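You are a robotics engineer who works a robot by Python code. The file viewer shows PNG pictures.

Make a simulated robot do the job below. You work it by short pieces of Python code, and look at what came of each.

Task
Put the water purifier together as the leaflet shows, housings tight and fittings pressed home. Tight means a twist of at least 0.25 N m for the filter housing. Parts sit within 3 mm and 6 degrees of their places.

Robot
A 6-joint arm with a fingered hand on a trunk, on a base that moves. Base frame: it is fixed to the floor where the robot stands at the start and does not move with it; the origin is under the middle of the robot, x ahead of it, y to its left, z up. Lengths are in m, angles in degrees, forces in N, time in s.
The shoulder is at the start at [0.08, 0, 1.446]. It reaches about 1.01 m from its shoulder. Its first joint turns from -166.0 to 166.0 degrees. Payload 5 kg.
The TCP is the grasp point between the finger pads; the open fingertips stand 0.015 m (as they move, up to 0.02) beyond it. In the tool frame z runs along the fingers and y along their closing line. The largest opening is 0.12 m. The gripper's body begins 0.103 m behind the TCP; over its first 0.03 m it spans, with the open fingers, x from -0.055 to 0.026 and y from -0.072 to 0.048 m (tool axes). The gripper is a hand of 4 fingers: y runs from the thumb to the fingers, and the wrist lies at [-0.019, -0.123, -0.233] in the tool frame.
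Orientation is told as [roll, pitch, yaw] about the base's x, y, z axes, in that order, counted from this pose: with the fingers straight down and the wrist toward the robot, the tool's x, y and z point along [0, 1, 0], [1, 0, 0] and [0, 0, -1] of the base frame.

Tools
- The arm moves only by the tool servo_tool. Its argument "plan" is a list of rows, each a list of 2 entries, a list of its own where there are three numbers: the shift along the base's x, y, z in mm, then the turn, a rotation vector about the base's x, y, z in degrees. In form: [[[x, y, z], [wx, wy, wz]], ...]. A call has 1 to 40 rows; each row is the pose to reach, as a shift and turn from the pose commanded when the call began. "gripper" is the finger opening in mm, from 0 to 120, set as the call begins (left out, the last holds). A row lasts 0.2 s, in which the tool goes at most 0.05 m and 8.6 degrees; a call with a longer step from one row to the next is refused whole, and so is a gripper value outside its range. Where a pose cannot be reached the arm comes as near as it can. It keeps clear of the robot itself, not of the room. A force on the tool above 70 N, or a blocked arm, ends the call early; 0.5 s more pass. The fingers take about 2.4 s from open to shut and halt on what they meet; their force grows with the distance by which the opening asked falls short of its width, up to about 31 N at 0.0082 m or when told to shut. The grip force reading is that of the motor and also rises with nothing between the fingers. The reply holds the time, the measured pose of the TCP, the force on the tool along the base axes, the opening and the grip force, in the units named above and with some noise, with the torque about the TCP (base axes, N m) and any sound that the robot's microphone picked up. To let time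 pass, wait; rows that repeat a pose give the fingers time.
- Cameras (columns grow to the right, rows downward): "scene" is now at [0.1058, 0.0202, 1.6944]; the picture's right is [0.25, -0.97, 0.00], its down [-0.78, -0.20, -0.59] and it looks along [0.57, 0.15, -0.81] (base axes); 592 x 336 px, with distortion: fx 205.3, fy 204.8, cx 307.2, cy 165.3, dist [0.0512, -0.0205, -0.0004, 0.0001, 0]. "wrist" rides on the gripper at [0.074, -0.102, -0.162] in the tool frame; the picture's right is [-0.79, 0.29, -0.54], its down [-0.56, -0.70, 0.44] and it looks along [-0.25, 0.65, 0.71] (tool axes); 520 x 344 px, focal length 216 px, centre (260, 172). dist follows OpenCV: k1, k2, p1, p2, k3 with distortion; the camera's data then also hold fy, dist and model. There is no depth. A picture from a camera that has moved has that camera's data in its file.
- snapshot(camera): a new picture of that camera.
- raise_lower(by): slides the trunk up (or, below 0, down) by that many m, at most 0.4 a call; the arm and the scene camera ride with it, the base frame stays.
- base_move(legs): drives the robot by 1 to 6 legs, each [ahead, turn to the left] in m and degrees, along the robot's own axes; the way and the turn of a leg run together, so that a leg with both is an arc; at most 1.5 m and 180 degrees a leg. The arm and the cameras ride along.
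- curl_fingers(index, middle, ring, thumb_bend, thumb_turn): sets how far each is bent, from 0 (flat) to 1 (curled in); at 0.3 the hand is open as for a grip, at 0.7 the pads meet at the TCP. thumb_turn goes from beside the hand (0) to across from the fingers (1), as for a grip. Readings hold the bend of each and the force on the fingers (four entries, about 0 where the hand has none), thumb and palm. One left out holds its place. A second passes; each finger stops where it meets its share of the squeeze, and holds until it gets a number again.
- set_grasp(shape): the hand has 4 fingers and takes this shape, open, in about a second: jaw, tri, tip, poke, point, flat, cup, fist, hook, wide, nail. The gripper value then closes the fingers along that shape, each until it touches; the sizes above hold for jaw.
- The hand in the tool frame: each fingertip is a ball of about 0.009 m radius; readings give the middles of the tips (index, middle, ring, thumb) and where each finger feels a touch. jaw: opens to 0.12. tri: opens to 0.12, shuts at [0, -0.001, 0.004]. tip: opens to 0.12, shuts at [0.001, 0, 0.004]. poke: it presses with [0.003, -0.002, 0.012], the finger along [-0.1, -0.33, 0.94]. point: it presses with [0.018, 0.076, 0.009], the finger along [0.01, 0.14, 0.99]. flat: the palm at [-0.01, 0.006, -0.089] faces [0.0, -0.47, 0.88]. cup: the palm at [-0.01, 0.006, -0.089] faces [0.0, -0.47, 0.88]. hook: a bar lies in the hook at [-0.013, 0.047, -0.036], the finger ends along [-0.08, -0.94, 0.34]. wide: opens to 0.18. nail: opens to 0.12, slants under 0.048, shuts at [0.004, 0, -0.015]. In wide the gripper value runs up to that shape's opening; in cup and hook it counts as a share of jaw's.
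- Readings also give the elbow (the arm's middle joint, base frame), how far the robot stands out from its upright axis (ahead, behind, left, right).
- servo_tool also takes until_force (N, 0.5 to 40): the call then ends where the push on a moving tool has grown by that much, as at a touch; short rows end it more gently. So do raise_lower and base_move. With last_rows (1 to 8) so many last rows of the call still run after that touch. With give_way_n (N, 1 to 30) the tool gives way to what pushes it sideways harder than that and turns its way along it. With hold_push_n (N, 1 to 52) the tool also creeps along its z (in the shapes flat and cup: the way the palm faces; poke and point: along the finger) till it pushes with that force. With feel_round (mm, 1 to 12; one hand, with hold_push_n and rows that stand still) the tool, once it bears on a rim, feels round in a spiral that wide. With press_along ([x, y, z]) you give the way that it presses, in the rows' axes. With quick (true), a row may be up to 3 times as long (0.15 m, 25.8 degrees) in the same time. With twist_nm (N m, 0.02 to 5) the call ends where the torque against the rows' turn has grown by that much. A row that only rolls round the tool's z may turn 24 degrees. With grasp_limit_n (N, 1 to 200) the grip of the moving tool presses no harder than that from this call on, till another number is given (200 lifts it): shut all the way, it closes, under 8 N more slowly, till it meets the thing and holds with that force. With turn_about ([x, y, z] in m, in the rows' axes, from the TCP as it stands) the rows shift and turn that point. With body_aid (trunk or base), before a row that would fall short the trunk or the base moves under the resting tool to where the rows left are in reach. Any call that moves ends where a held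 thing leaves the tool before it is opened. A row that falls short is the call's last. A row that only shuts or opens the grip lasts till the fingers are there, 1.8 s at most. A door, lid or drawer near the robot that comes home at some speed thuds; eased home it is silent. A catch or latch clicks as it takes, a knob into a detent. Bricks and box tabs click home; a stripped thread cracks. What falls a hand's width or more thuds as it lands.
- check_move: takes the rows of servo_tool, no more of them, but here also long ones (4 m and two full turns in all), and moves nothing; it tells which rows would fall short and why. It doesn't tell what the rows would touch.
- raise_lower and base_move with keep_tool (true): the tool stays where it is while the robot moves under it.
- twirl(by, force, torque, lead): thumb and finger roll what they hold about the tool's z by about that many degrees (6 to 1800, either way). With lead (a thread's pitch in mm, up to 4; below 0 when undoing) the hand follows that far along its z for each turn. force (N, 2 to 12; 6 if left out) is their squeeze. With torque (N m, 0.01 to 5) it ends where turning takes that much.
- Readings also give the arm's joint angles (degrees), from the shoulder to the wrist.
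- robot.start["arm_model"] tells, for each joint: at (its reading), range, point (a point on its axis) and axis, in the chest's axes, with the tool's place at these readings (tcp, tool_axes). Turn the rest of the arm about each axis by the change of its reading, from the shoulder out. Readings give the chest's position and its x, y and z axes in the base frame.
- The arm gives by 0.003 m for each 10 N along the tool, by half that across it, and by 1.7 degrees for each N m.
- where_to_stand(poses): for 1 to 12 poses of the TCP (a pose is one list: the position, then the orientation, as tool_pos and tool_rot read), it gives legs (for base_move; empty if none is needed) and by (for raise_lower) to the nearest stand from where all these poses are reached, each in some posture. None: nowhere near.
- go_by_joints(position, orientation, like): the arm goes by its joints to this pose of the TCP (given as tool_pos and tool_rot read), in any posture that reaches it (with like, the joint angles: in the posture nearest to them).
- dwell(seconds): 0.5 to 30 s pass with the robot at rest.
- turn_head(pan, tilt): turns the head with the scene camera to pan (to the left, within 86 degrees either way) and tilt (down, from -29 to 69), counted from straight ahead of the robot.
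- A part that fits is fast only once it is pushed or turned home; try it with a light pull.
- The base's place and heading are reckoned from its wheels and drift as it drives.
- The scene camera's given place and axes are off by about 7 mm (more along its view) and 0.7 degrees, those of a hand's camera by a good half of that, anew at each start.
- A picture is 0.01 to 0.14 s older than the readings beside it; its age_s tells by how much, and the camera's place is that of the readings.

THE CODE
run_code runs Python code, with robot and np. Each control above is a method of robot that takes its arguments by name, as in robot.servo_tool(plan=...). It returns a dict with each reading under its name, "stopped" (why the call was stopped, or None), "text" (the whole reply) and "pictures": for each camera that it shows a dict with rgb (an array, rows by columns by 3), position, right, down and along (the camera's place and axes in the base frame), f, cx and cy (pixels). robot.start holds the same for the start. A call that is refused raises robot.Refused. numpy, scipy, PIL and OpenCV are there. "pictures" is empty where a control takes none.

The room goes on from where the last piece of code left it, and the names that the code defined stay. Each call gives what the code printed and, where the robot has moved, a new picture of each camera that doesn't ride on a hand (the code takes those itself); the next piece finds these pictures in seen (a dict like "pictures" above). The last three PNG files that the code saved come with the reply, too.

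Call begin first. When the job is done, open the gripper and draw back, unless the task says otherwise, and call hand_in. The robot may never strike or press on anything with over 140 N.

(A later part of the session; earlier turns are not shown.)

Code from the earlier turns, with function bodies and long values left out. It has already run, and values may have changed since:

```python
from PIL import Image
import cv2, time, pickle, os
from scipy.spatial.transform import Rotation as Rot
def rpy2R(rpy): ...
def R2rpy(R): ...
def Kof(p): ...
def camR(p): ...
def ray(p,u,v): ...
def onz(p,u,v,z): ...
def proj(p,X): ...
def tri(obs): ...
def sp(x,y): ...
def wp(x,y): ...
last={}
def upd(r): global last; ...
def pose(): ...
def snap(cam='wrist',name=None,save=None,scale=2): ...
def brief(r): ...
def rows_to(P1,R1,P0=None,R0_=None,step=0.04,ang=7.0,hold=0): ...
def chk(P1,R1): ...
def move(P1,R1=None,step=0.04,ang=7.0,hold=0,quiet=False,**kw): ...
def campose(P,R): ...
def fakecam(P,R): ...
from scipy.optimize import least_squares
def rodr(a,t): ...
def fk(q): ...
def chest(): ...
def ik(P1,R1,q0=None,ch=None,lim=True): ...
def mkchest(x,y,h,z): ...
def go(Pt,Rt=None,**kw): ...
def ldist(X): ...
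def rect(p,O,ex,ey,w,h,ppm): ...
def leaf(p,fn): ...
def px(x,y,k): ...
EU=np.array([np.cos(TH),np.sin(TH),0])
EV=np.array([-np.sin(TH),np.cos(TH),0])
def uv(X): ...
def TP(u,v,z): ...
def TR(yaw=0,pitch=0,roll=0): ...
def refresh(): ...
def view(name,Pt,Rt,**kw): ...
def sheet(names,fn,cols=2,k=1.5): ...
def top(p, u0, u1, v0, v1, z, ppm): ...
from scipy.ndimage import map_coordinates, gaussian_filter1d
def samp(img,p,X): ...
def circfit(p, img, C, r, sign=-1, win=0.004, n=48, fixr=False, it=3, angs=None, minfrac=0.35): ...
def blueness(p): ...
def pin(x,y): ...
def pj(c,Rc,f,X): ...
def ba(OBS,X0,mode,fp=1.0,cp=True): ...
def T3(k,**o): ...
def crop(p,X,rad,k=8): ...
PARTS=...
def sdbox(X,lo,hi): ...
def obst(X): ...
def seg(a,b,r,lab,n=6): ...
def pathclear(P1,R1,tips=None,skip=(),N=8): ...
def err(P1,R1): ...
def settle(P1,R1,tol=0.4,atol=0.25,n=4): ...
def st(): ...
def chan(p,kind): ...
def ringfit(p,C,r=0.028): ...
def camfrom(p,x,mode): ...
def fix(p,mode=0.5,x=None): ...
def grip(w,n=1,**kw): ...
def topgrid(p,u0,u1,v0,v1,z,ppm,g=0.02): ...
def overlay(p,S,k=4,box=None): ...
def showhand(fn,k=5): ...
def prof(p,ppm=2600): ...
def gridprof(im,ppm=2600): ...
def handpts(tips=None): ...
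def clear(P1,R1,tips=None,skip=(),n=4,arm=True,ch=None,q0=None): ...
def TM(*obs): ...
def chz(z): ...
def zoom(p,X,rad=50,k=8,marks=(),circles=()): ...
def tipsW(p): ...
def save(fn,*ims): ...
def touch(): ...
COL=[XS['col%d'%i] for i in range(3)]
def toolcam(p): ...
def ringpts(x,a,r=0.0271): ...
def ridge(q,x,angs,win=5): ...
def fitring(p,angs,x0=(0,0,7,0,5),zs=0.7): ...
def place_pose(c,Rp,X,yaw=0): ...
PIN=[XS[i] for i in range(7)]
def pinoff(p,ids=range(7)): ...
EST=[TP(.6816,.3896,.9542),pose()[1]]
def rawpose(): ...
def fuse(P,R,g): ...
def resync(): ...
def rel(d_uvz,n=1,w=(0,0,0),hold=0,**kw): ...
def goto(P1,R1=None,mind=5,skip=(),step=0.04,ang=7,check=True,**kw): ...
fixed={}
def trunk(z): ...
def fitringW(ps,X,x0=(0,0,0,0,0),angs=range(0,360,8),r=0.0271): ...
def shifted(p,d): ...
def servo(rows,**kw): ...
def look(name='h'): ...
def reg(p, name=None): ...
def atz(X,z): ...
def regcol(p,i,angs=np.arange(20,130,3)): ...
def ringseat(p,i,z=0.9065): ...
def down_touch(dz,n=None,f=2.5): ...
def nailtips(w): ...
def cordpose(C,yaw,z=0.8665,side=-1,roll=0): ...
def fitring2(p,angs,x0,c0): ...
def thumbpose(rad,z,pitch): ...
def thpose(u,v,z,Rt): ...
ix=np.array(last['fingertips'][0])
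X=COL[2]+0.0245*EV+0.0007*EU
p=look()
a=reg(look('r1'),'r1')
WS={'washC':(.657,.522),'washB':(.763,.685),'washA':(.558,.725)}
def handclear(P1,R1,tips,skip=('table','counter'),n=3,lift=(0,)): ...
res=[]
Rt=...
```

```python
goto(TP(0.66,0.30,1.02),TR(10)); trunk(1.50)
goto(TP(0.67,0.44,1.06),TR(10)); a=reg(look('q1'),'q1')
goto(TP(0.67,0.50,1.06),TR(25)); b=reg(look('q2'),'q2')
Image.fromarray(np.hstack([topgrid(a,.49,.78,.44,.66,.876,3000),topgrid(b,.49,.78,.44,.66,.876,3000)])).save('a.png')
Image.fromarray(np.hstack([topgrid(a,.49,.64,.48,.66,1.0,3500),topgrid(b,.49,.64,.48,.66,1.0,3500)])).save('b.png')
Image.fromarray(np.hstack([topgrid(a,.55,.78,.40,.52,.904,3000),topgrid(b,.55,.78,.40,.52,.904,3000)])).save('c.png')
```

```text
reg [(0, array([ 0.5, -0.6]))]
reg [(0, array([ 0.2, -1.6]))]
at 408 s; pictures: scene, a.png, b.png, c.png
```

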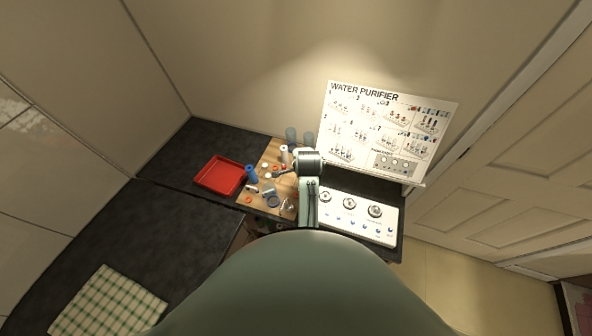

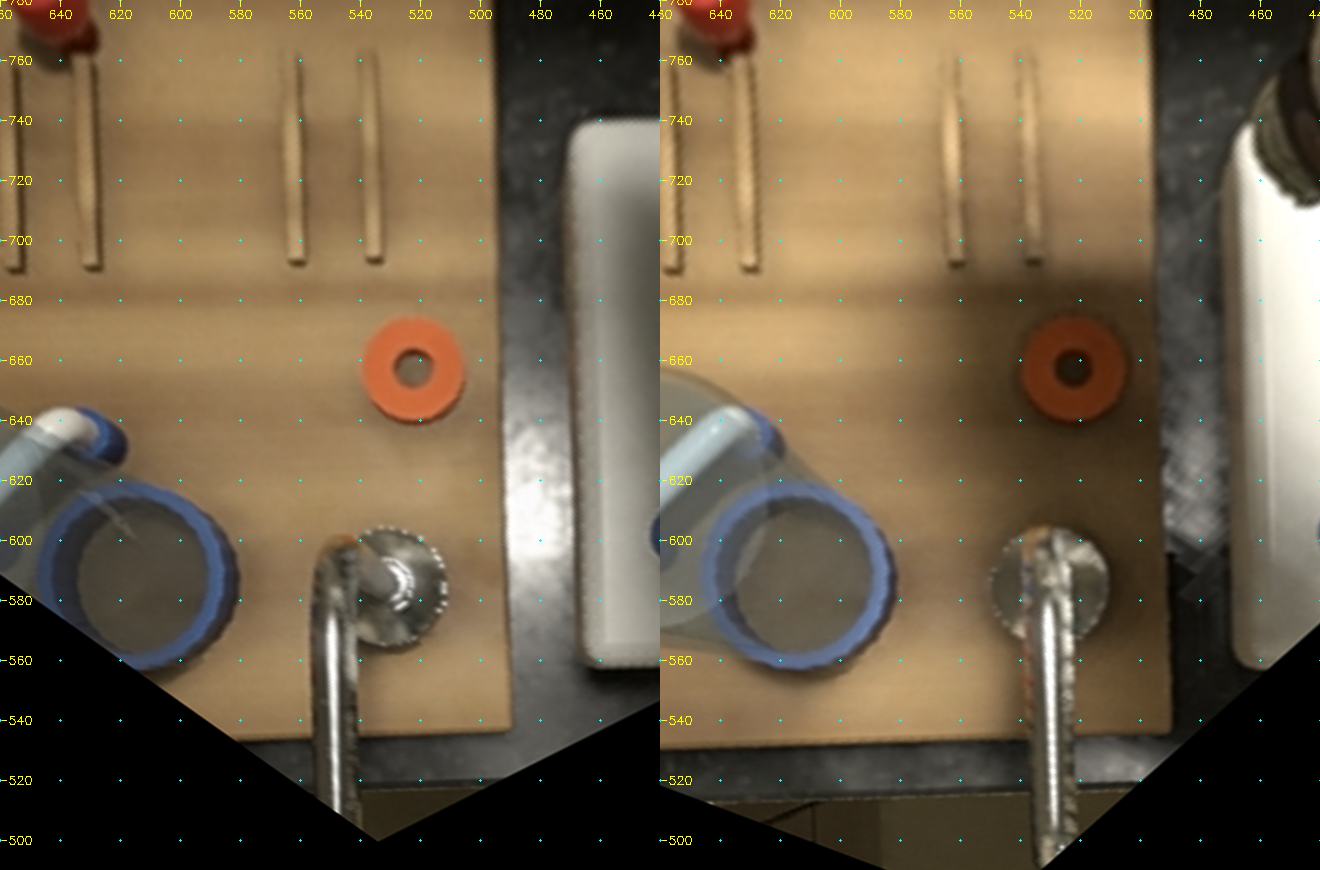

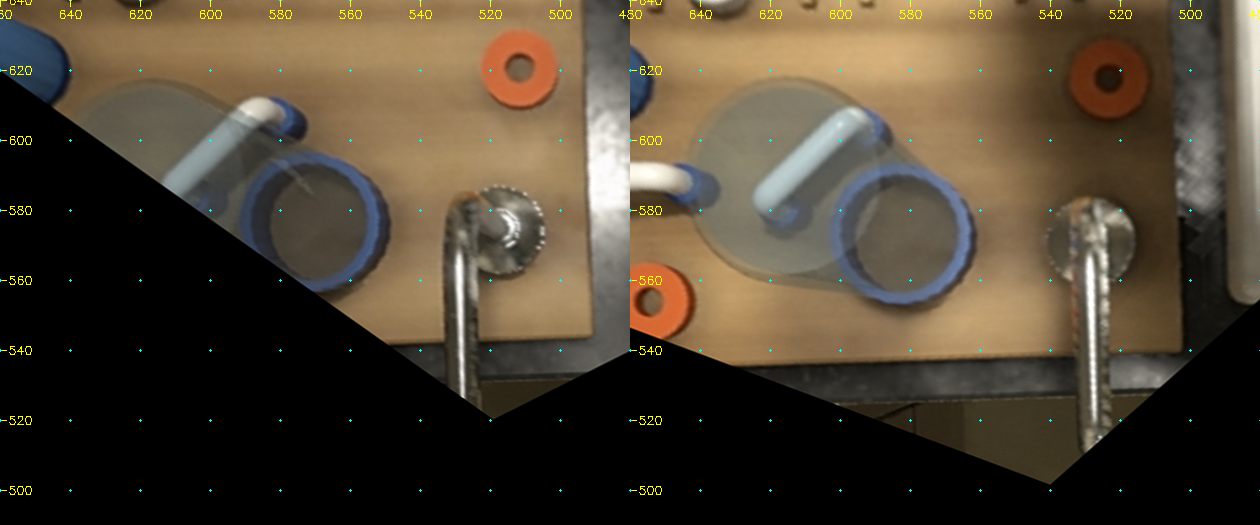

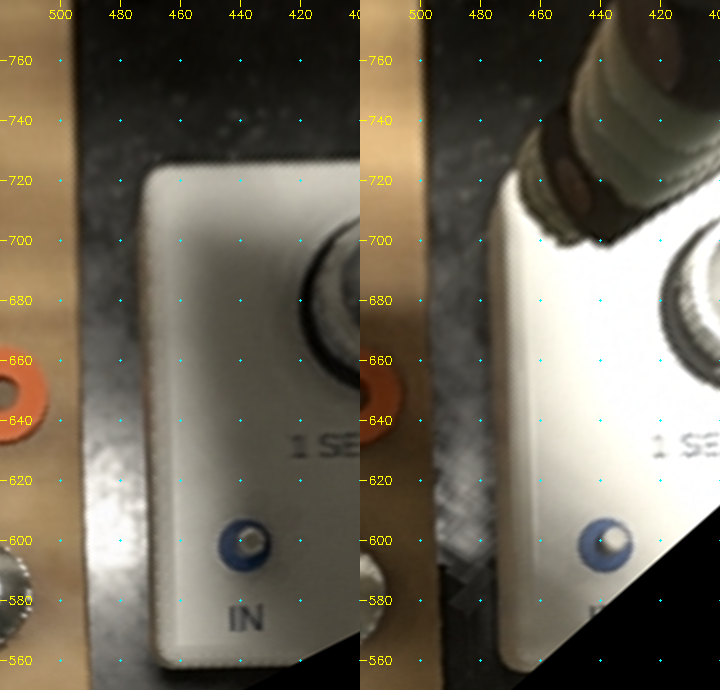

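```python
for k in ['tap','tapS','tapS2']: PARTS.pop(k)
PARTS['tapF']=(.585,.530,.0195,.886); PARTS['hC']=(.587,.613,.031,1.01)
CAPS={'tapV':((.585,.530,.88),(.583,.529,.995),.006),'tapH':((.58,.528,1.0),(.513,.527,1.0),.006),'tapE':((.513,.527,1.0),(.508,.527,.975),.006)}
def obst(X):
    D={}
    D['table']=sdbox(X,(.515,.03,0),(1,1.4,.872)); D['counter']=sdbox(X,(-1,.70,0),(.5,1.4,.872))
    D['manifold']=sdbox(X,(.563,.075,0),(.727,.466,.899))-.005; D['wall']=.963-X[:,0]
    D['tray']=sdbox(X,(.54,.80,0),(.74,1.04,.91))
    nrm=np.array([-.265,0,.150]);nrm/=np.linalg.norm(nrm)
    D['leaflet']=np.maximum(sdbox(X,(.765,.03,1.035),(1,.49,1.33)),(X-np.array([.770,0,1.068]))@nrm)
    D['leg']=sdbox(X,(.80,.45,0),(1,.48,1.05))
    for n,(u,v,r,z) in PARTS.items():
        a=np.hypot(X[:,0]-u,X[:,1]-v)-r;b=X[:,2]-z
        D[n]=np.hypot(np.maximum(a,0),np.maximum(b,0))+np.minimum(np.maximum(a,b),0)
    for n,(a,b,r) in CAPS.items():
        a=np.array(a);b=np.array(b);t=np.clip((X-a)@(b-a)/((b-a)@(b-a)),0,1); D[n]=np.linalg.norm(X-a-t[:,None]*(b-a),axis=1)-r
    return D
for yaw in range(10,56,5):
    Rt=TR(yaw); print(yaw,handclear(TP(.657,.522,.882)-Rt@[.003,0,-.0155],Rt,nailtips(44),n=4,lift=(0,.02,.05)))
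```

```text
10 [(-5, 'tapF', 'thumb'), (-1, 'manifold', 'f2'), (6, 'tapH', 'palm'), (6, 'tapV', 'thumb')]
15 [(-1, 'tapF', 'thumb'), (0, 'manifold', 'f2'), (8, 'tapV', 'palm'), (9, 'tapH', 'palm')]
20 [(2, 'manifold', 'f2'), (3, 'tapF', 'thumb'), (11, 'tapH', 'palm'), (11, 'tapV', 'palm')]
25 [(3, 'manifold', 'f2'), (6, 'tapH', 'cam'), (7, 'tapF', 'thumb'), (13, 'tapV', 'palm')]
30 [(3, 'tapH', 'cam'), (5, 'manifold', 'f2'), (10, 'tapE', 'cam'), (12, 'tapF', 'thumb')]
35 [(3, 'tapH', 'cam'), (7, 'manifold', 'f2'), (10, 'tapE', 'cam'), (16, 'tapF', 'thumb')]
40 [(4, 'manifold', 'thumb'), (7, 'tapH', 'cam'), (13, 'tapE', 'cam'), (21, 'tapF', 'thumb')]
45 [(1, 'manifold', 'thumb'), (14, 'tapH', 'cam'), (19, 'tapE', 'cam'), (23, 'u2b', 'f0')]
50 [(-2, 'manifold', 'thumb'), (19, 'u2b', 'f0'), (22, 'tapH', 'cam'), (28, 'tapE', 'cam')]
55 [(-5, 'manifold', 'thumb'), (15, 'u2b', 'f0'), (30, 'tapH', 'cam'), (32, 'tapV', 'palm')]
at 408 s; pictures: none, as the robot has not moved
```

```python
upd(robot.set_grasp(shape='nail')); grip(40); refresh(); T_=np.array(last['fingertips']); mid=(T_[0]+T_[3])/2; print(T_,mid)
def washfit(p,C,z=0.876):
    img=chan(p,'orange'); o=circfit(p,img,atz(C,z),0.0174,win=0.005)
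    o=circfit(p,img,o[0],0.0174,win=0.002,fixr=True); return o
C=TP(.657,.522,0); Rt=TR(43)
print(clear(atz(C,.882)-Rt@mid,Rt,skip=['table']))
goto(atz(C,1.02)-Rt@mid,Rt)
goto(atz(C,0.93)-Rt@mid,Rt,step=0.02); st(); p=look(); o=washfit(p,C); print(uv(o[0])*1000,o[1:],[uv(t)*1000 for t in tipsW(p)])
save('a.png',zoom(p,atz(C,.89),70,6,tipsW(p),[(o[0],0.0174)]))
```

```text
[[ 0.0023  0.0289 -0.0147]
 [-0.0125 -0.0043 -0.0548]
 [-0.0328 -0.008  -0.0648]
 [ 0.0022 -0.0309 -0.0161]] [ 0.0023 -0.001  -0.0154]
([(3, 'manifold', 'thumb'), (10, 'tapH', 'cam'), (16, 'tapE', 'cam'), (23, 'tapF', 'thumb')], array([  2.,  -4.,   0., 101.,  17., -65., -29.]))
t 415.2 uvz [660.  519.6 917.1] r/p/yaw [ 0.1  0.  42.6] F [-0.1  0.1  0.1] T [-0.    0.01  0.02] w 0.0401 g 0.0 ff [0.1, 0.0, 0.1, 0.0, 0.0, 0.0] 
[655.9118 521.798  876.    ] (0.0174, np.float64(0.8121720061586846), np.float64(0.9375)) [array([679.4654, 540.6436, 930.8601]), array([636.0778, 501.4021, 933.3835])]
at 415 s; pictures: scene, a.png
```

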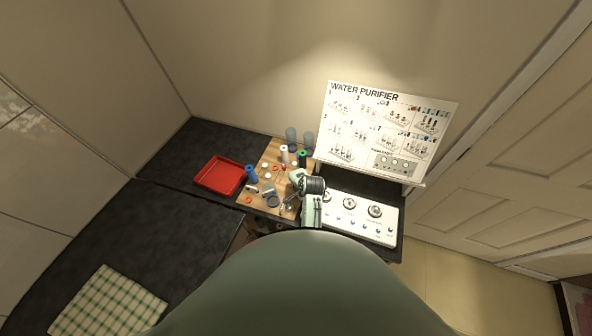

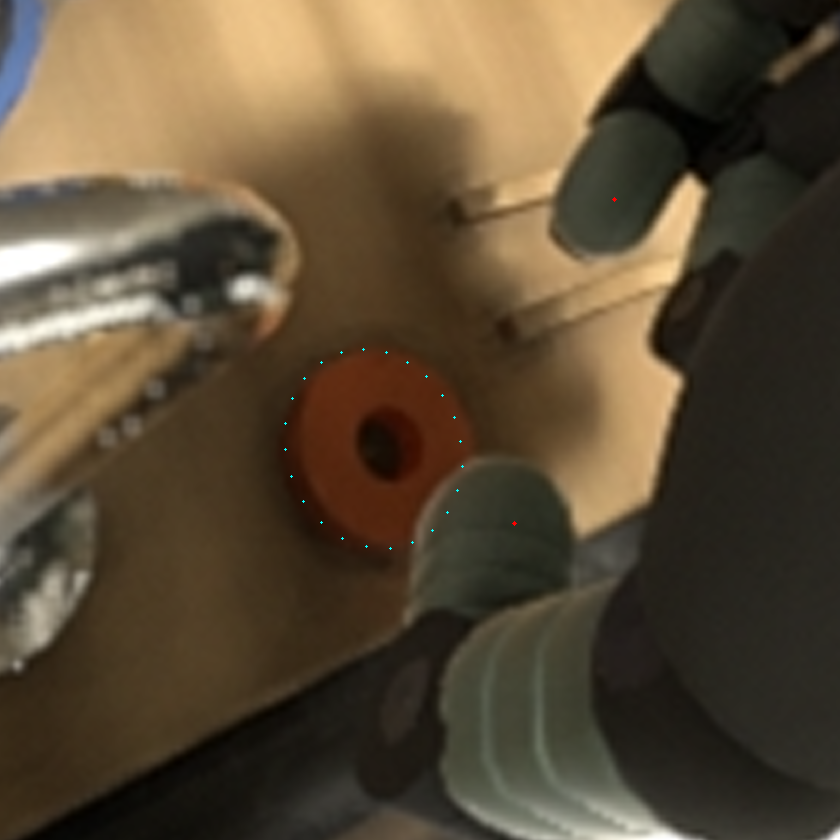

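```python
r=rel((-0.3,1.5,-38),10,until_force=2.5,hold=1); refresh(); st(); print(touch())
p=look(); a=zoom(p,atz(C,.88),55,4.5,tipsW(p)); print([uv(t)*1000 for t in tipsW(p)])
if not r['stopped']:
    down_touch(18,f=2.5); p=look(); print([uv(t)*1000 for t in tipsW(p)])
save('a.png',a,zoom(p,atz(C,.88),55,4.5,tipsW(p)))
```

```text
t 418.0 uvz [658.1 521.2 875.1] r/p/yaw [ 0.1  0.  42.6] F [-0.1 -0.2 -0.2] T [-0.03  0.01 -0.04] w 0.0401 g 0.1 ff [0.0, 0.0, 0.0, 0.0, 0.0, 0.0] 
[]
[array([678.1419, 542.2757, 890.4524]), array([634.7446, 503.0451, 892.9797])]
t 420.4 uvz [657.6 522.8 867.2] r/p/yaw [ 0.1 -0.2 42.6] F [-0.7 -0.6  1.9] T [ 0.05 -0.05  0.02] w 0.0406 g 0.0 ff [1.9, 0.0, 0.0, 0.0, 0.0, 0.1] 
['touch: [[0.0069, 0.0248, -0.0054], -, -, -]']
[array([677.5279, 543.5222, 882.0476]), array([634.1088, 504.3015, 884.3446])]
at 420 s; pictures: scene, a.png
```

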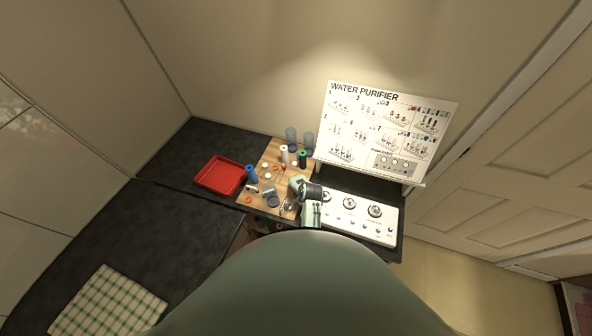

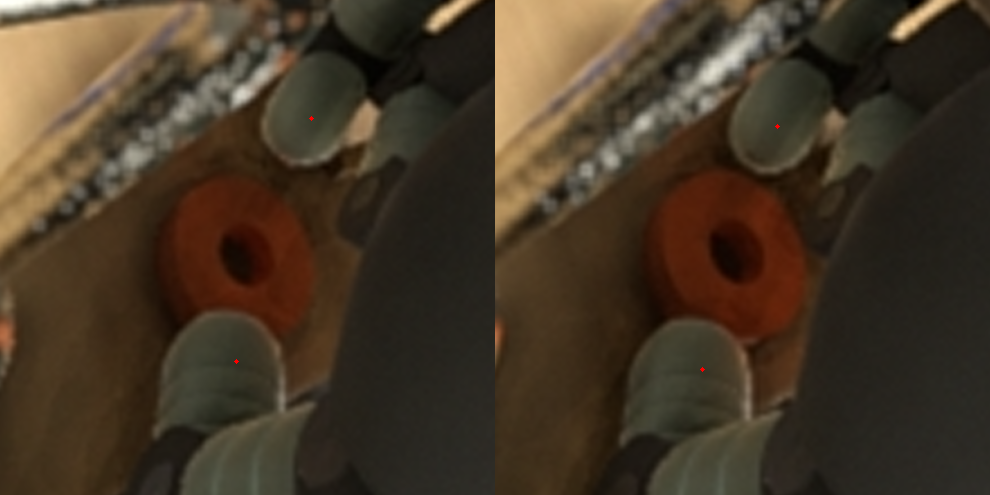

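```python
r=grip(0,1,grasp_limit_n=6,hold_push_n=2); resync(); st(); print(last['fingertips'],touch())
p=look(); a=zoom(p,atz(C,.88),45,6,tipsW(p))
rel((0,0,24),4,hold=1); refresh(); st(); print(last['fingertips'],touch())
p=look(); save('a.png',a,zoom(p,atz(C,.904),45,6,tipsW(p)))
```

```text
t 422.3 uvz [657.8 522.5 867.3] r/p/yaw [ 0.1 -0.1 42.6] F [-0.2 -0.1  2.7] T [ 0.04 -0.    0.  ] w 0.0269 g 5.9 ff [7.5, 0.0, 0.0, 0.1, 6.6, 0.0] 
[[0.0041, 0.0215, -0.0136], [-0.0102, -0.0045, -0.0681], [-0.0324, -0.0064, -0.0752], [0.0044, -0.0241, -0.0175]] ['touch: [[0.0009, 0.0159, -0.0079], -, -, [0.0035, -0.0165, -0.0127]]']
t 424.1 uvz [659.7 521.3 890. ] r/p/yaw [ 0.1 -0.1 42.6] F [ 0.2 -0.2  0.2] T [-0.03  0.03  0.01] w 0.0267 g 6.3 ff [6.2, 0.0, 0.0, 0.0, 5.8, 0.0] 
[[0.0041, 0.0215, -0.0136], [-0.0106, -0.0036, -0.0688], [-0.0326, -0.0064, -0.077], [0.0044, -0.0241, -0.0175]] ['touch: [[0.0, 0.016, -0.0087], -, -, [0.004, -0.0172, -0.013]]']
at 424 s; pictures: scene, a.png
```

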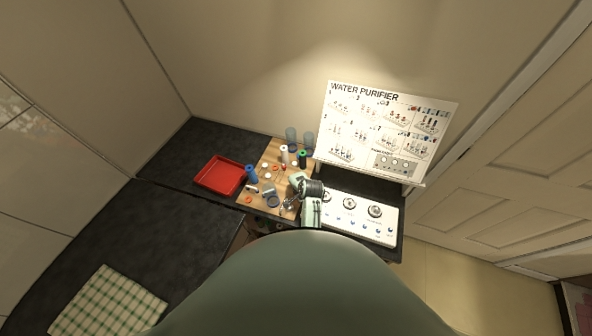

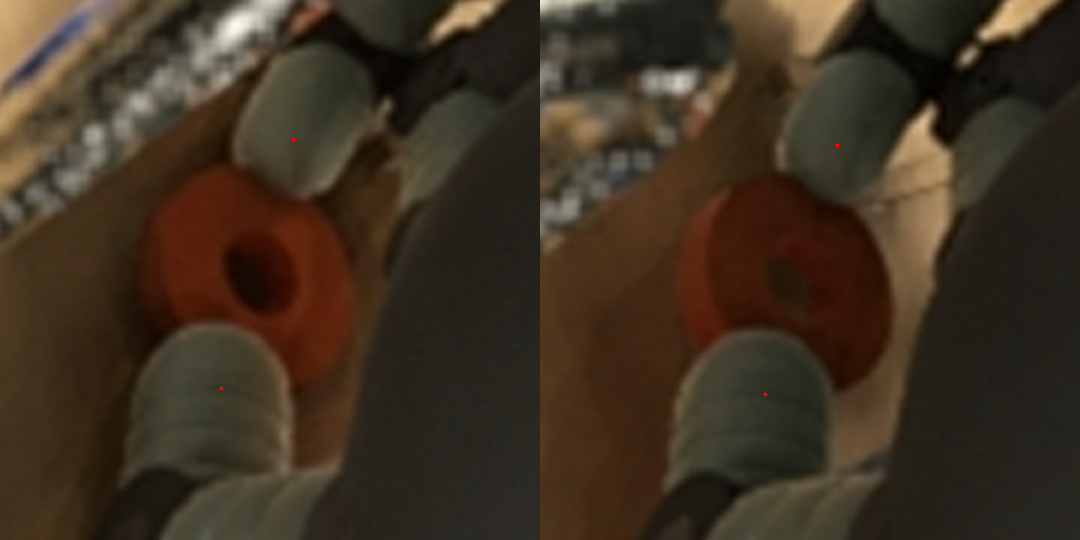

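```python
goto(atz(EST[0],1.02),step=0.025,mind=0)
goto(TP(0.66,0.42,1.02),TR(10),step=0.03); trunk(1.43)
goto(TP(0.64,0.34,0.98),TR(-5),step=0.03)
goto(TP(0.635,0.335,0.945),TR(-5),step=0.03); st(); print(touch())
p=look('wg')
def RX(x): return Rot.from_rotvec(np.radians([x[3],x[4],0])).as_matrix()
def cyl_contour(q,x,r,z0,z1,inner=False,n=48):
    # outline of a cylinder (or the see-through part of a bore); returns points in the part's frame and outward sign
    a=np.linspace(0,2*np.pi,n,endpoint=False); D=np.c_[np.cos(a),np.sin(a),0*a]; Rr=RX(x); cam=Rr.T@(q['position']-x[:3]/1000)
    facing=(D@cam-r)>0; near,far=(z0,z1) if abs(cam[2]-z0)<abs(cam[2]-z1) else (z1,z0)
    z=np.where(facing^inner,far,near)
    return a,z
def cpts(x,a,r,z): return x[:3]/1000+np.c_[r*np.cos(a),r*np.sin(a),z+0*a]@RX(x).T
def edges(q,x,a,r,z,img,sign,win,accept=None):
    c=proj(q,cpts(x,a,r,z)); t=proj(q,cpts(x,a+.01,r,z))-c; n=np.c_[t[:,1],-t[:,0]]; n/=np.linalg.norm(n,axis=1)[:,None]
    n*=np.sign(((proj(q,cpts(x,a,r*1.02,z))-c)*n).sum(1))[:,None]
    s_=np.arange(-win,win+.01,.1); XY=c[:,None,:]+s_[None,:,None]*n[:,None,:]
    v=map_coordinates(img,[XY[...,1],XY[...,0]],order=3,mode='nearest'); g=sign*gaussian_filter1d(v,4,axis=1,order=1,mode='nearest')
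    j=g.argmax(1); Q=c+s_[j][:,None]*n; ok=(j>1)&(j<len(s_)-2)&(g.max(1)>0.3*np.percentile(g.max(1),75))
    if accept is not None: ok&=accept(Q,n)
    return ok,Q,n
def rgbat(q,Q): return np.stack([map_coordinates(q['rgb'][...,k].astype(float),[Q[:,1],Q[:,0]],order=1,mode='nearest') for k in range(3)],1)
def fitwasher(p,x0,dims=(17.4,6.8,7.0),free=False,zs=1.0):
    q=toolcam(p); x=np.r_[x0,dims].astype(float); x0=x.copy(); img=chan(q,'white')
    def acc(sg):
        def f(Q,n):
            o=rgbat(q,Q+sg*2*n); i=rgbat(q,Q-sg*2*n); return (i[:,0]>1.6*i[:,1])&(o[:,2]>i[:,2]+25)&(o[:,0]>=o[:,1]*0.97)
        return f
    for it in range(4):
        E=[]
        for k,inner in [(5,False),(6,True)]:
            a,z=cyl_contour(q,x,x[k]/1000,-.5,.5,inner,n=32 if inner else 72) if False else cyl_contour(q,x,x[k]/1000,-x[7]/2000,x[7]/2000,inner,n=32 if inner else 72)
            ok,Q,n=edges(q,x,a,x[k]/1000,z,img,-1 if inner else 1,4 if it==0 else 2,acc(-1 if inner else 1))
            E.append((k,a[ok],np.sign(z[ok]),Q[ok],n[ok]))
        f=lambda x:np.r_[np.concatenate([((proj(q,cpts(x,a,x[k]/1000,sg*x[7]/2000))-Q)*n).sum(1)/0.25 for k,a,sg,Q,n in E if len(a)]),(x[2]-x0[2])/zs,x[3]/4,x[4]/6,(x[5:]-x0[5:])/(np.array([.3,1,2]) if free else .02)]
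        o=least_squares(f,x,loss='cauchy');x=o.x
    print('washer',x.round(2),'sd',np.sqrt(np.diag(np.linalg.inv(o.jac.T@o.jac))).round(2),[len(e[1]) for e in E],np.median(np.abs(o.fun[:-6]))*.25)
    C=x[:3]/1000; im=crop(q,C,32,12).copy();q0=proj(q,C)[0]; aa=np.linspace(0,6.28,40)
    for e in E:
        for c in e[3]: cv2.circle(im,tuple(((c-q0+32)*12).round().astype(int)),2,(0,0,255),-1)
    for r_ in x[5:7]:
        for z in (-1,1):
            for c in proj(q,cpts(x,aa,r_/1000,z*x[7]/2000)): cv2.circle(im,tuple(((c-q0+32)*12).round().astype(int)),1,(0,255,255),-1)
    return x,im
xw,im=fitwasher(p,[2,-2,-9.5,0,0],free=True); save('a.png',im)
```

```text
t 433.6 uvz [634.8 333.2 945.5] r/p/yaw [-0.2  0.1 -4.8] F [ 0.  -0.  -0.1] T [0.   0.02 0.  ] w 0.0261 g 3.2 ff [3.4, 0.0, 0.0, 0.1, 3.3, 0.0] 
['touch: [[-0.0007, 0.0143, -0.0096], -, -, [0.0043, -0.0181, -0.012]]']
washer [ 2.25 -3.82 -9.39 -2.64  0.54 16.37  6.41  7.01] sd [0.49 0.68 1.02 0.92 0.74 0.14 0.2  0.43] [47, 30] 0.10381921593603897
at 434 s; pictures: scene, a.png
```

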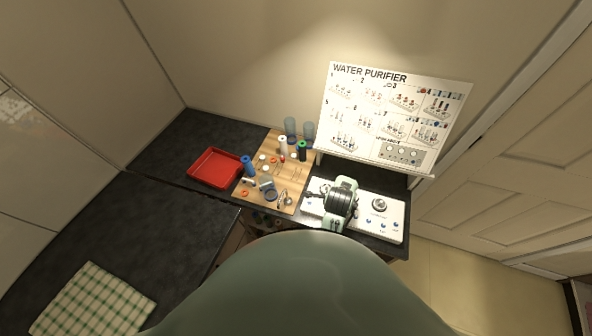

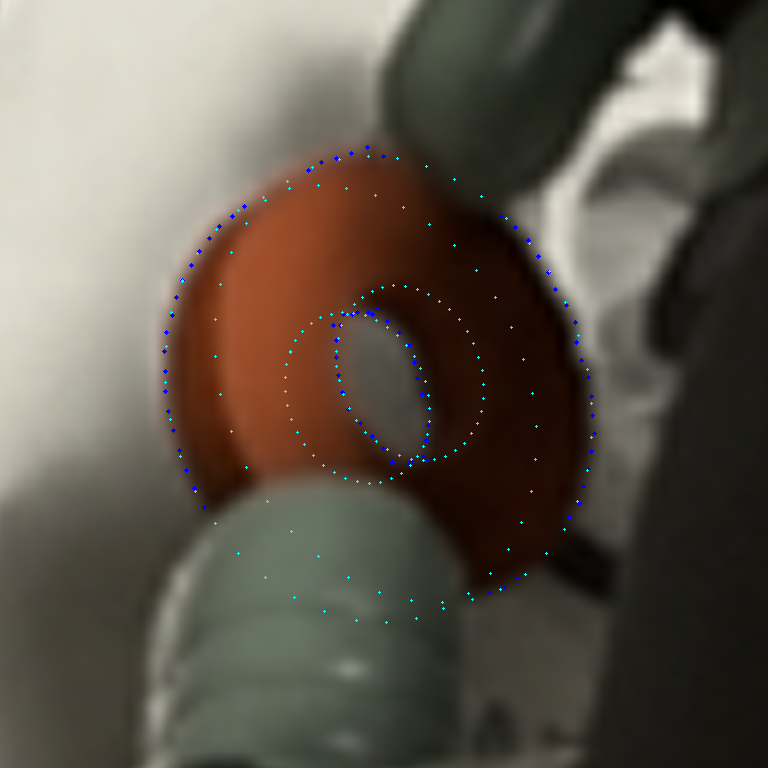

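```python
def align(c,Rp,X,yaw,tol=0.35,n=3,step=0.006,skip=('c1','c2','c3','manifold'),**kw):
    Pt,Rt=place_pose(c,Rp,X,yaw); goto(Pt,Rt,step=step,skip=skip,**kw)
    for k in range(n):
        p=reg(look()); P,R=p['tool']; d=uv(P+R@c-X)*1000; print(' off',d.round(2))
        if np.hypot(d[0],d[1])<tol or k==n-1: break
        rel((-d[0],-d[1],0),1,hold=1); refresh()
    return p
def reg(p,name=None,verbose=False):
    o=pinoff(p)
    if not o: print('no pins'); return p
    w=np.array([1/np.linalg.norm(PIN[i]-p['tool'][0])**4 for i,_ in o]); d=np.average([a for _,a in o],0,w)
    if verbose: print(o)
    d=TP(d[0]/1000,d[1]/1000,0); EST[0]=EST[0]-d; q=shifted(p,d)
    if name: fixed[name]=q
    return q
cw=xw[:3]/1000; Rp=RX(xw); i=1
rel((0,0,15),1)
p=align(cw,Rp,atz(COL[i],0.962),-5,n=1,step=0.02); P,R=p['tool']
SP=atz(COL[i],COL[i][2]+0.0191)
a=zoom(p,SP,35,10,[],[(SP,0.006),(COL[i],0.0201)])
p=align(cw,Rp,atz(COL[i],0.948),-5)
save('a.png',a,zoom(p,SP,35,10,[],[(SP,0.006),(COL[i],0.0201)]))
```

```text
off [ 0.29  3.65 -0.79]
 off [ 0.14 -1.08 -0.  ]
 off [-0.13 -0.32 -0.14]
at 438 s; pictures: scene, a.png
```

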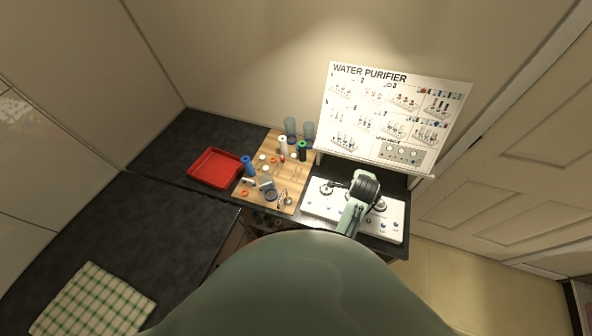

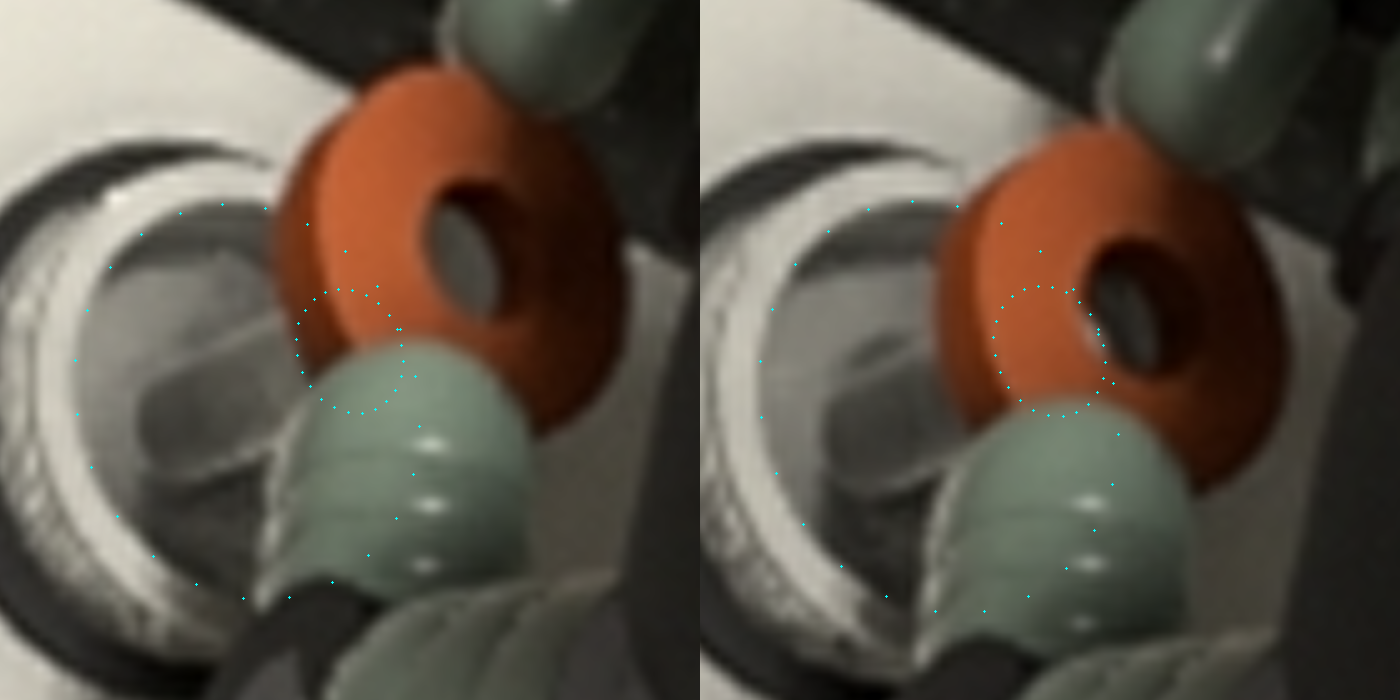

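```python
r=down_touch(19,14,f=2); p=reg(look()); P,R=p['tool']; print(uv(P+R@cw-SP)*1000)
save('a.png',zoom(p,SP,35,12,[],[(SP,0.006),(COL[i],0.0201)]))
```

```text
t 440.2 uvz [685.3 276.4 938.4] r/p/yaw [-0.4  2.6 -5.2] F [-0.2  0.1  1.5] T [ 0.01 -0.02 -0.01] w 0.0271 g 3.0 ff [3.7, 0.1, 0.0, 0.1, 3.9, 0.0] 
['touch: [[-0.0011, 0.0155, -0.0087], -, -, [0.0033, -0.0177, -0.0124]]']
[-0.094  -0.0326  9.5668]
at 440 s; pictures: scene, a.png
```

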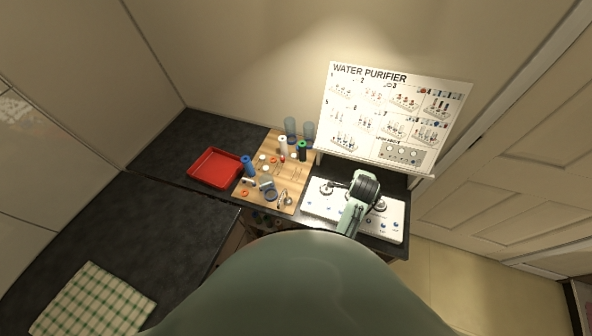

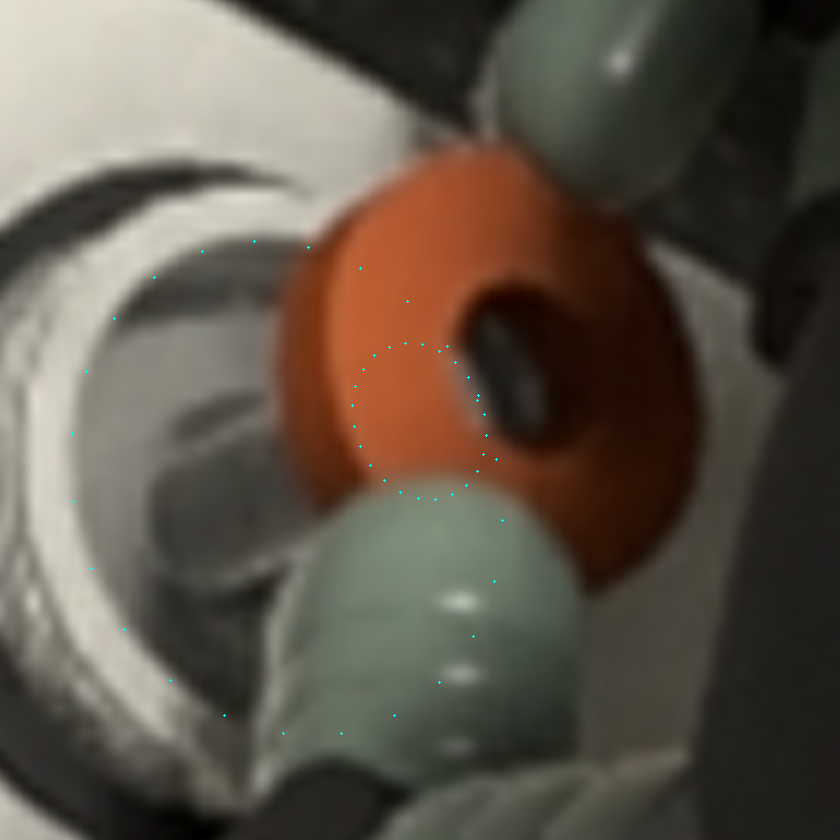

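```python
for z0 in [-3.5]:
    xw,im=fitwasher(fixed['wg'],[0,-0.6,z0,-2,0],dims=(17,6.7,7.2),free=True,zs=0.3)
cw=xw[:3]/1000; Rp=RX(xw)
print(uv(P+R@cw-SP)*1000)
rel((0,0,4),1)
p=align(cw,Rp,atz(COL[i],SP[2]+0.0036+0.003),-5); st()
a=zoom(p,SP,35,10,[],[(SP,0.006),(COL[i],0.0201)])
r=down_touch(17,14,f=2); p=reg(look()); P,R=p['tool']; print(uv(P+R@cw-SP)*1000)
save('a.png',a,zoom(p,SP,35,10,[],[(SP,0.006),(COL[i],0.0201)]))
```

```text
washer [-0.55  0.08 -3.5  -2.64  0.47 17.02  6.64  7.28] sd [0.15 0.21 0.3  0.89 0.74 0.09 0.2  0.43] [47, 30] 0.10146824565013575
[ 3.2475 -3.1938  3.5271]
 off [ 0.49  0.98 -1.35]
 off [-0.99 -0.65 -1.18]
 off [ 0.79 -0.35 -1.2 ]
t 444.0 uvz [683.2 279.  939.7] r/p/yaw [-0.9  2.4 -4.8] F [ 0.4 -0.2  0. ] T [ 0.02 -0.    0.03] w 0.027 g 2.8 ff [3.5, 0.0, 0.1, 0.1, 2.9, 0.0] 
t 447.7 uvz [681.4 277.8 922.9] r/p/yaw [-0.9  2.4 -4.8] F [-0.7 -0.  -0.4] T [-0.    0.01  0.03] w 0.0258 g 3.2 ff [2.4, 0.1, 0.0, 0.0, 2.7, 0.0] 
['touch: [[0.0002, 0.0157, -0.0093], -, -, [0.0042, -0.0169, -0.0105]]']
[  1.2066  -0.2991 -11.6303]
at 448 s; pictures: scene, a.png
```

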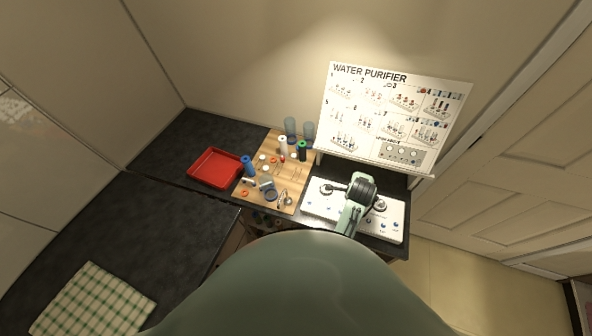

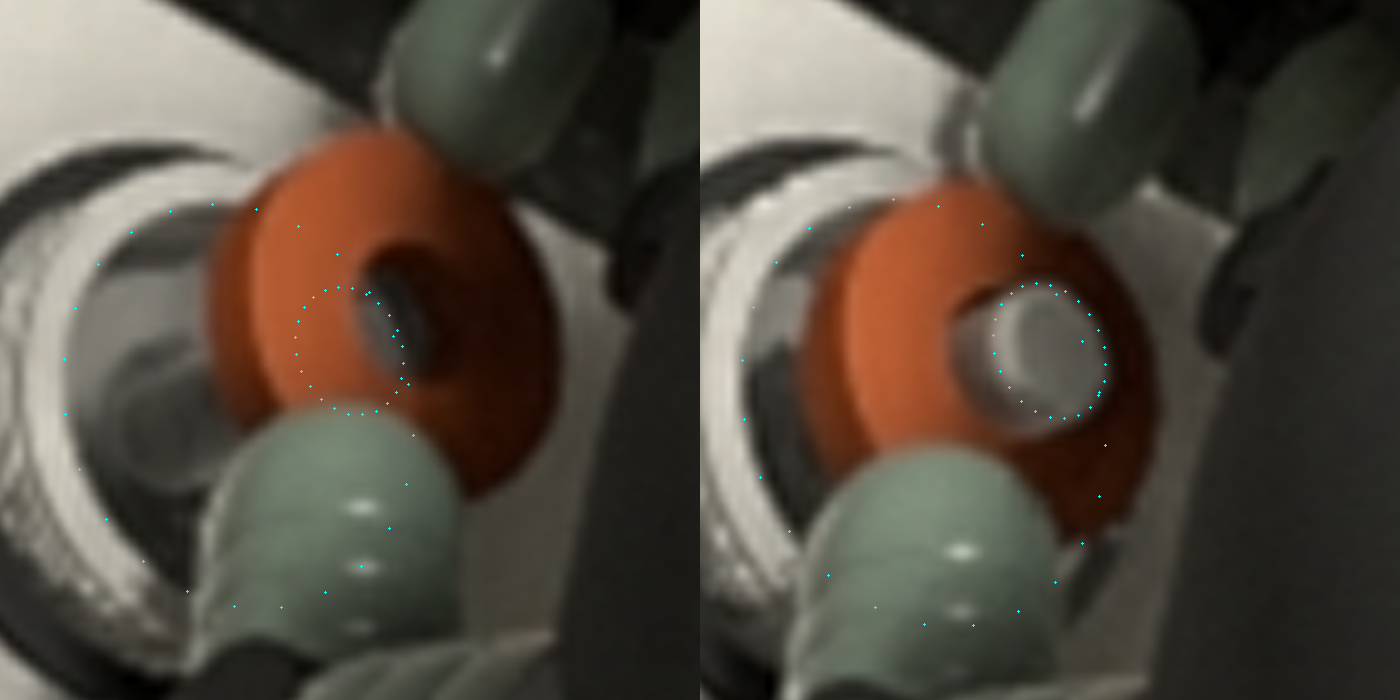

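```python
grip(42); refresh(); rel((0,0,30),3,hold=1)
goto(TP(0.70,0.22,0.975),TR(-10),step=0.03); a=reg(look('r1'),'r1')
fl=lambda i,z: atz(COL[i],z)
save('a.png',zoom(a,COL[1],40,9,[],[(fl(1,.911),.017)]))
T_=np.array(last['fingertips']); mid=(T_[0]+T_[3])/2; print(mid)
for yaw in [-75,-70]:
  for zc in [1.48,1.52,1.55]:
    for z in [.882,.96,1.03]: print(yaw,zc,z,clear(TP(.558,.725,z)-TR(yaw)@mid,TR(yaw),skip=['table','counter'],n=2,ch=chz(zc),q0=[-44,33,0,47,-25,-107,137]))
```

```text
[ 0.003  -0.0011 -0.0159]
-75 1.48 0.882 ([(11, 'tray', 'thumb'), (17, 'hC', 'f0')], array([ -44.,   31.,    0.,   56.,  -26., -115.,  133.]))
-75 1.48 0.96 ([(17, 'hC', 'f0'), (47, 'tray', 'thumb')], array([ -44.,   31.,    0.,   70.,  -30., -126.,  126.]))
-75 1.48 1.03 ([(34, 'hC', 'f0'), (83, 'blue', 'f0')], array([ -44.,   33.,    0.,   79.,  -35., -135.,  118.]))
-75 1.52 0.882 ([(11, 'tray', 'thumb'), (17, 'hC', 'f0')], array([ -44.,   33.,    0.,   46.,  -25., -107.,  137.]))
-75 1.52 0.96 ([(17, 'hC', 'f0'), (47, 'tray', 'thumb')], array([ -44.,   31.,    0.,   64.,  -28., -121.,  130.]))
-75 1.52 1.03 ([(34, 'hC', 'f0'), (83, 'blue', 'f0')], array([ -44.,   31.,    0.,   74.,  -32., -130.,  123.]))
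-75 1.55 0.882 ([(11, 'tray', 'thumb'), (17, 'hC', 'f0')], array([ -44.,   36.,    0.,   35.,  -24., -100.,  140.]))
-75 1.55 0.96 ([(17, 'hC', 'f0'), (47, 'tray', 'thumb')], array([ -44.,   31.,    0.,   58.,  -26., -116.,  132.]))
-75 1.55 1.03 ([(34, 'hC', 'f0'), (83, 'blue', 'f0')], array([ -44.,   31.,    0.,   70.,  -30., -126.,  126.]))
-70 1.48 0.882 ([(13, 'tray', 'thumb'), (16, 'u1b', 'f0')], array([ -44.,   30.,    0.,   59.,  -28., -114.,  128.]))
-70 1.48 0.96 ([(19, 'hC', 'f0'), (48, 'tray', 'thumb')], array([ -44.,   29.,    0.,   73.,  -32., -125.,  121.]))
-70 1.48 1.03 ([(34, 'hC', 'f0'), (81, 'blue', 'f0')], array([ -44.,   31.,    0.,   81.,  -37., -134.,  113.]))
-70 1.52 0.882 ([(13, 'tray', 'thumb'), (16, 'u1b', 'f0')], array([ -44.,   31.,    0.,   50.,  -27., -106.,  132.]))
-70 1.52 0.96 ([(19, 'hC', 'f0'), (48, 'tray', 'thumb')], array([ -44.,   29.,    0.,   67.,  -30., -119.,  125.]))
-70 1.52 1.03 ([(34, 'hC', 'f0'), (81, 'blue', 'f0')], array([ -44.,   30.,    0.,   77.,  -34., -129.,  117.]))
-70 1.55 0.882 ([(13, 'tray', 'thumb'), (16, 'u1b', 'f0')], array([ -44.,   34.,    0.,   40.,  -26., -100.,  135.]))
-70 1.55 0.96 ([(19, 'hC', 'f0'), (48, 'tray', 'thumb')], array([ -44.,   29.,    0.,   61.,  -29., -115.,  127.]))
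-70 1.55 1.03 ([(34, 'hC', 'f0'), (81, 'blue', 'f0')], array([ -44.,   29.,    0.,   73.,  -32., -125.,  121.]))
at 452 s; pictures: scene, a.png
```

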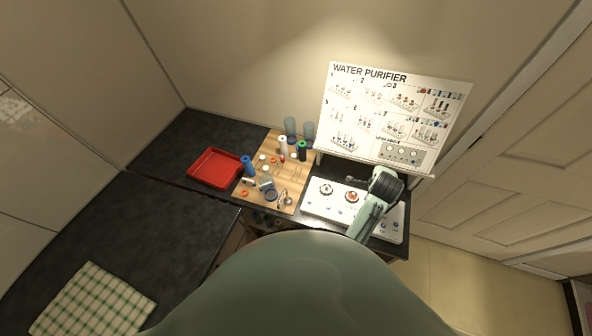

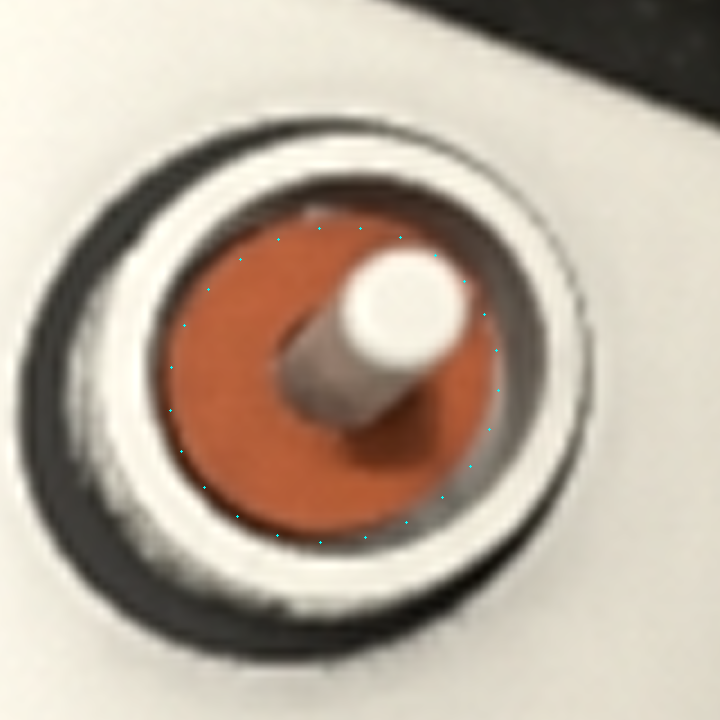

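```python
grip(40); refresh(); T_=np.array(last['fingertips']); mid=(T_[0]+T_[3])/2
goto(TP(0.67,0.38,1.05),TR(0)); trunk(1.52)
goto(TP(0.63,0.62,1.06),TR(5))
goto(TP(0.56,0.725,1.04),TR(-5)); trunk(1.55)
C=TP(.558,.725,0)
def at(C,z,yaw,pitch=0): Rt=TR(yaw,pitch); return atz(C,z)-Rt@mid,Rt
goto(*at(C,0.975,-25),step=0.02); print(last['joint angles'])
goto(*at(C,0.945,-50),step=0.02); print(last['joint angles'])
goto(*at(C,0.925,-70),step=0.02); print(last['joint angles']); st()
p=look(); o=washfit(p,C,0.8745); print(uv(o[0])*1000,o[1:],[uv(t)*1000 for t in tipsW(p)])
save('a.png',zoom(p,atz(C,.89),70,6,tipsW(p),[(o[0],0.0174)]))
```

```text
NOT MOVED, clearance (3, 'leaflet', 'f0', np.float64(0.12))
Traceback (most recent call last):
  File "code90", line 3, in <module>
    goto(TP(0.67,0.38,1.05),TR(0)); trunk(1.52)
    ~~~~^^^^^^^^^^^^^^^^^^^^^^^^^^
  File "code45", line 25, in goto
    if c[0]<mind: print('NOT MOVED, clearance',c); raise RuntimeError('clearance')
                                                   ^^^^^^^^^^^^^^^^^^^^^^^^^^^^^^^
RuntimeError: clearance
at 453 s; pictures: scene
```

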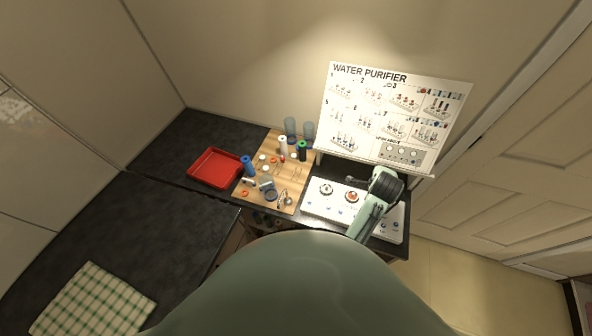

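```python
rel((-35,0,0),1,hold=1)
goto(TP(0.665,0.38,1.05),TR(0)); trunk(1.52)
goto(TP(0.63,0.62,1.06),TR(5))
goto(TP(0.56,0.725,1.04),TR(-5)); trunk(1.55)
C=TP(.558,.725,0)
def at(C,z,yaw,pitch=0): Rt=TR(yaw,pitch); return atz(C,z)-Rt@mid,Rt
goto(*at(C,0.975,-25),step=0.02); print(last['joint angles'])
goto(*at(C,0.945,-50),step=0.02); print(last['joint angles'])
goto(*at(C,0.925,-70),step=0.02); print(last['joint angles']); st()
p=look(); o=washfit(p,C,0.8745); print(uv(o[0])*1000,o[1:],[uv(t)*1000 for t in tipsW(p)])
save('a.png',zoom(p,atz(C,.89),70,6,tipsW(p),[(o[0],0.0174)]))
```

```text
[-46.5, 14.2, 0.0, 86.9, -37.8, -99.3, 83.5]
[-46.4, 22.4, 0.0, 69.6, -34.8, -106.9, 110.1]
[-44.3, 30.5, 0.0, 53.0, -27.4, -108.6, 130.7]
t 469.8 uvz [556.9 723.5 908.7] r/p/yaw [  0.1   0.  -69.8] F [-0.2 -0.3  0.1] T [ 0.02 -0.    0.03] w 0.0405 g 0.2 ff [0.0, 0.0, 0.0, 0.0, 0.0, 0.0] 
[557.926  726.0716 874.5   ] (0.0174, np.float64(0.11482814559895735), np.float64(0.5208333333333334)) [array([569.5017, 697.7354, 923.6151]), array([549.5505, 753.7944, 924.3794])]
at 470 s; pictures: scene, a.png
```

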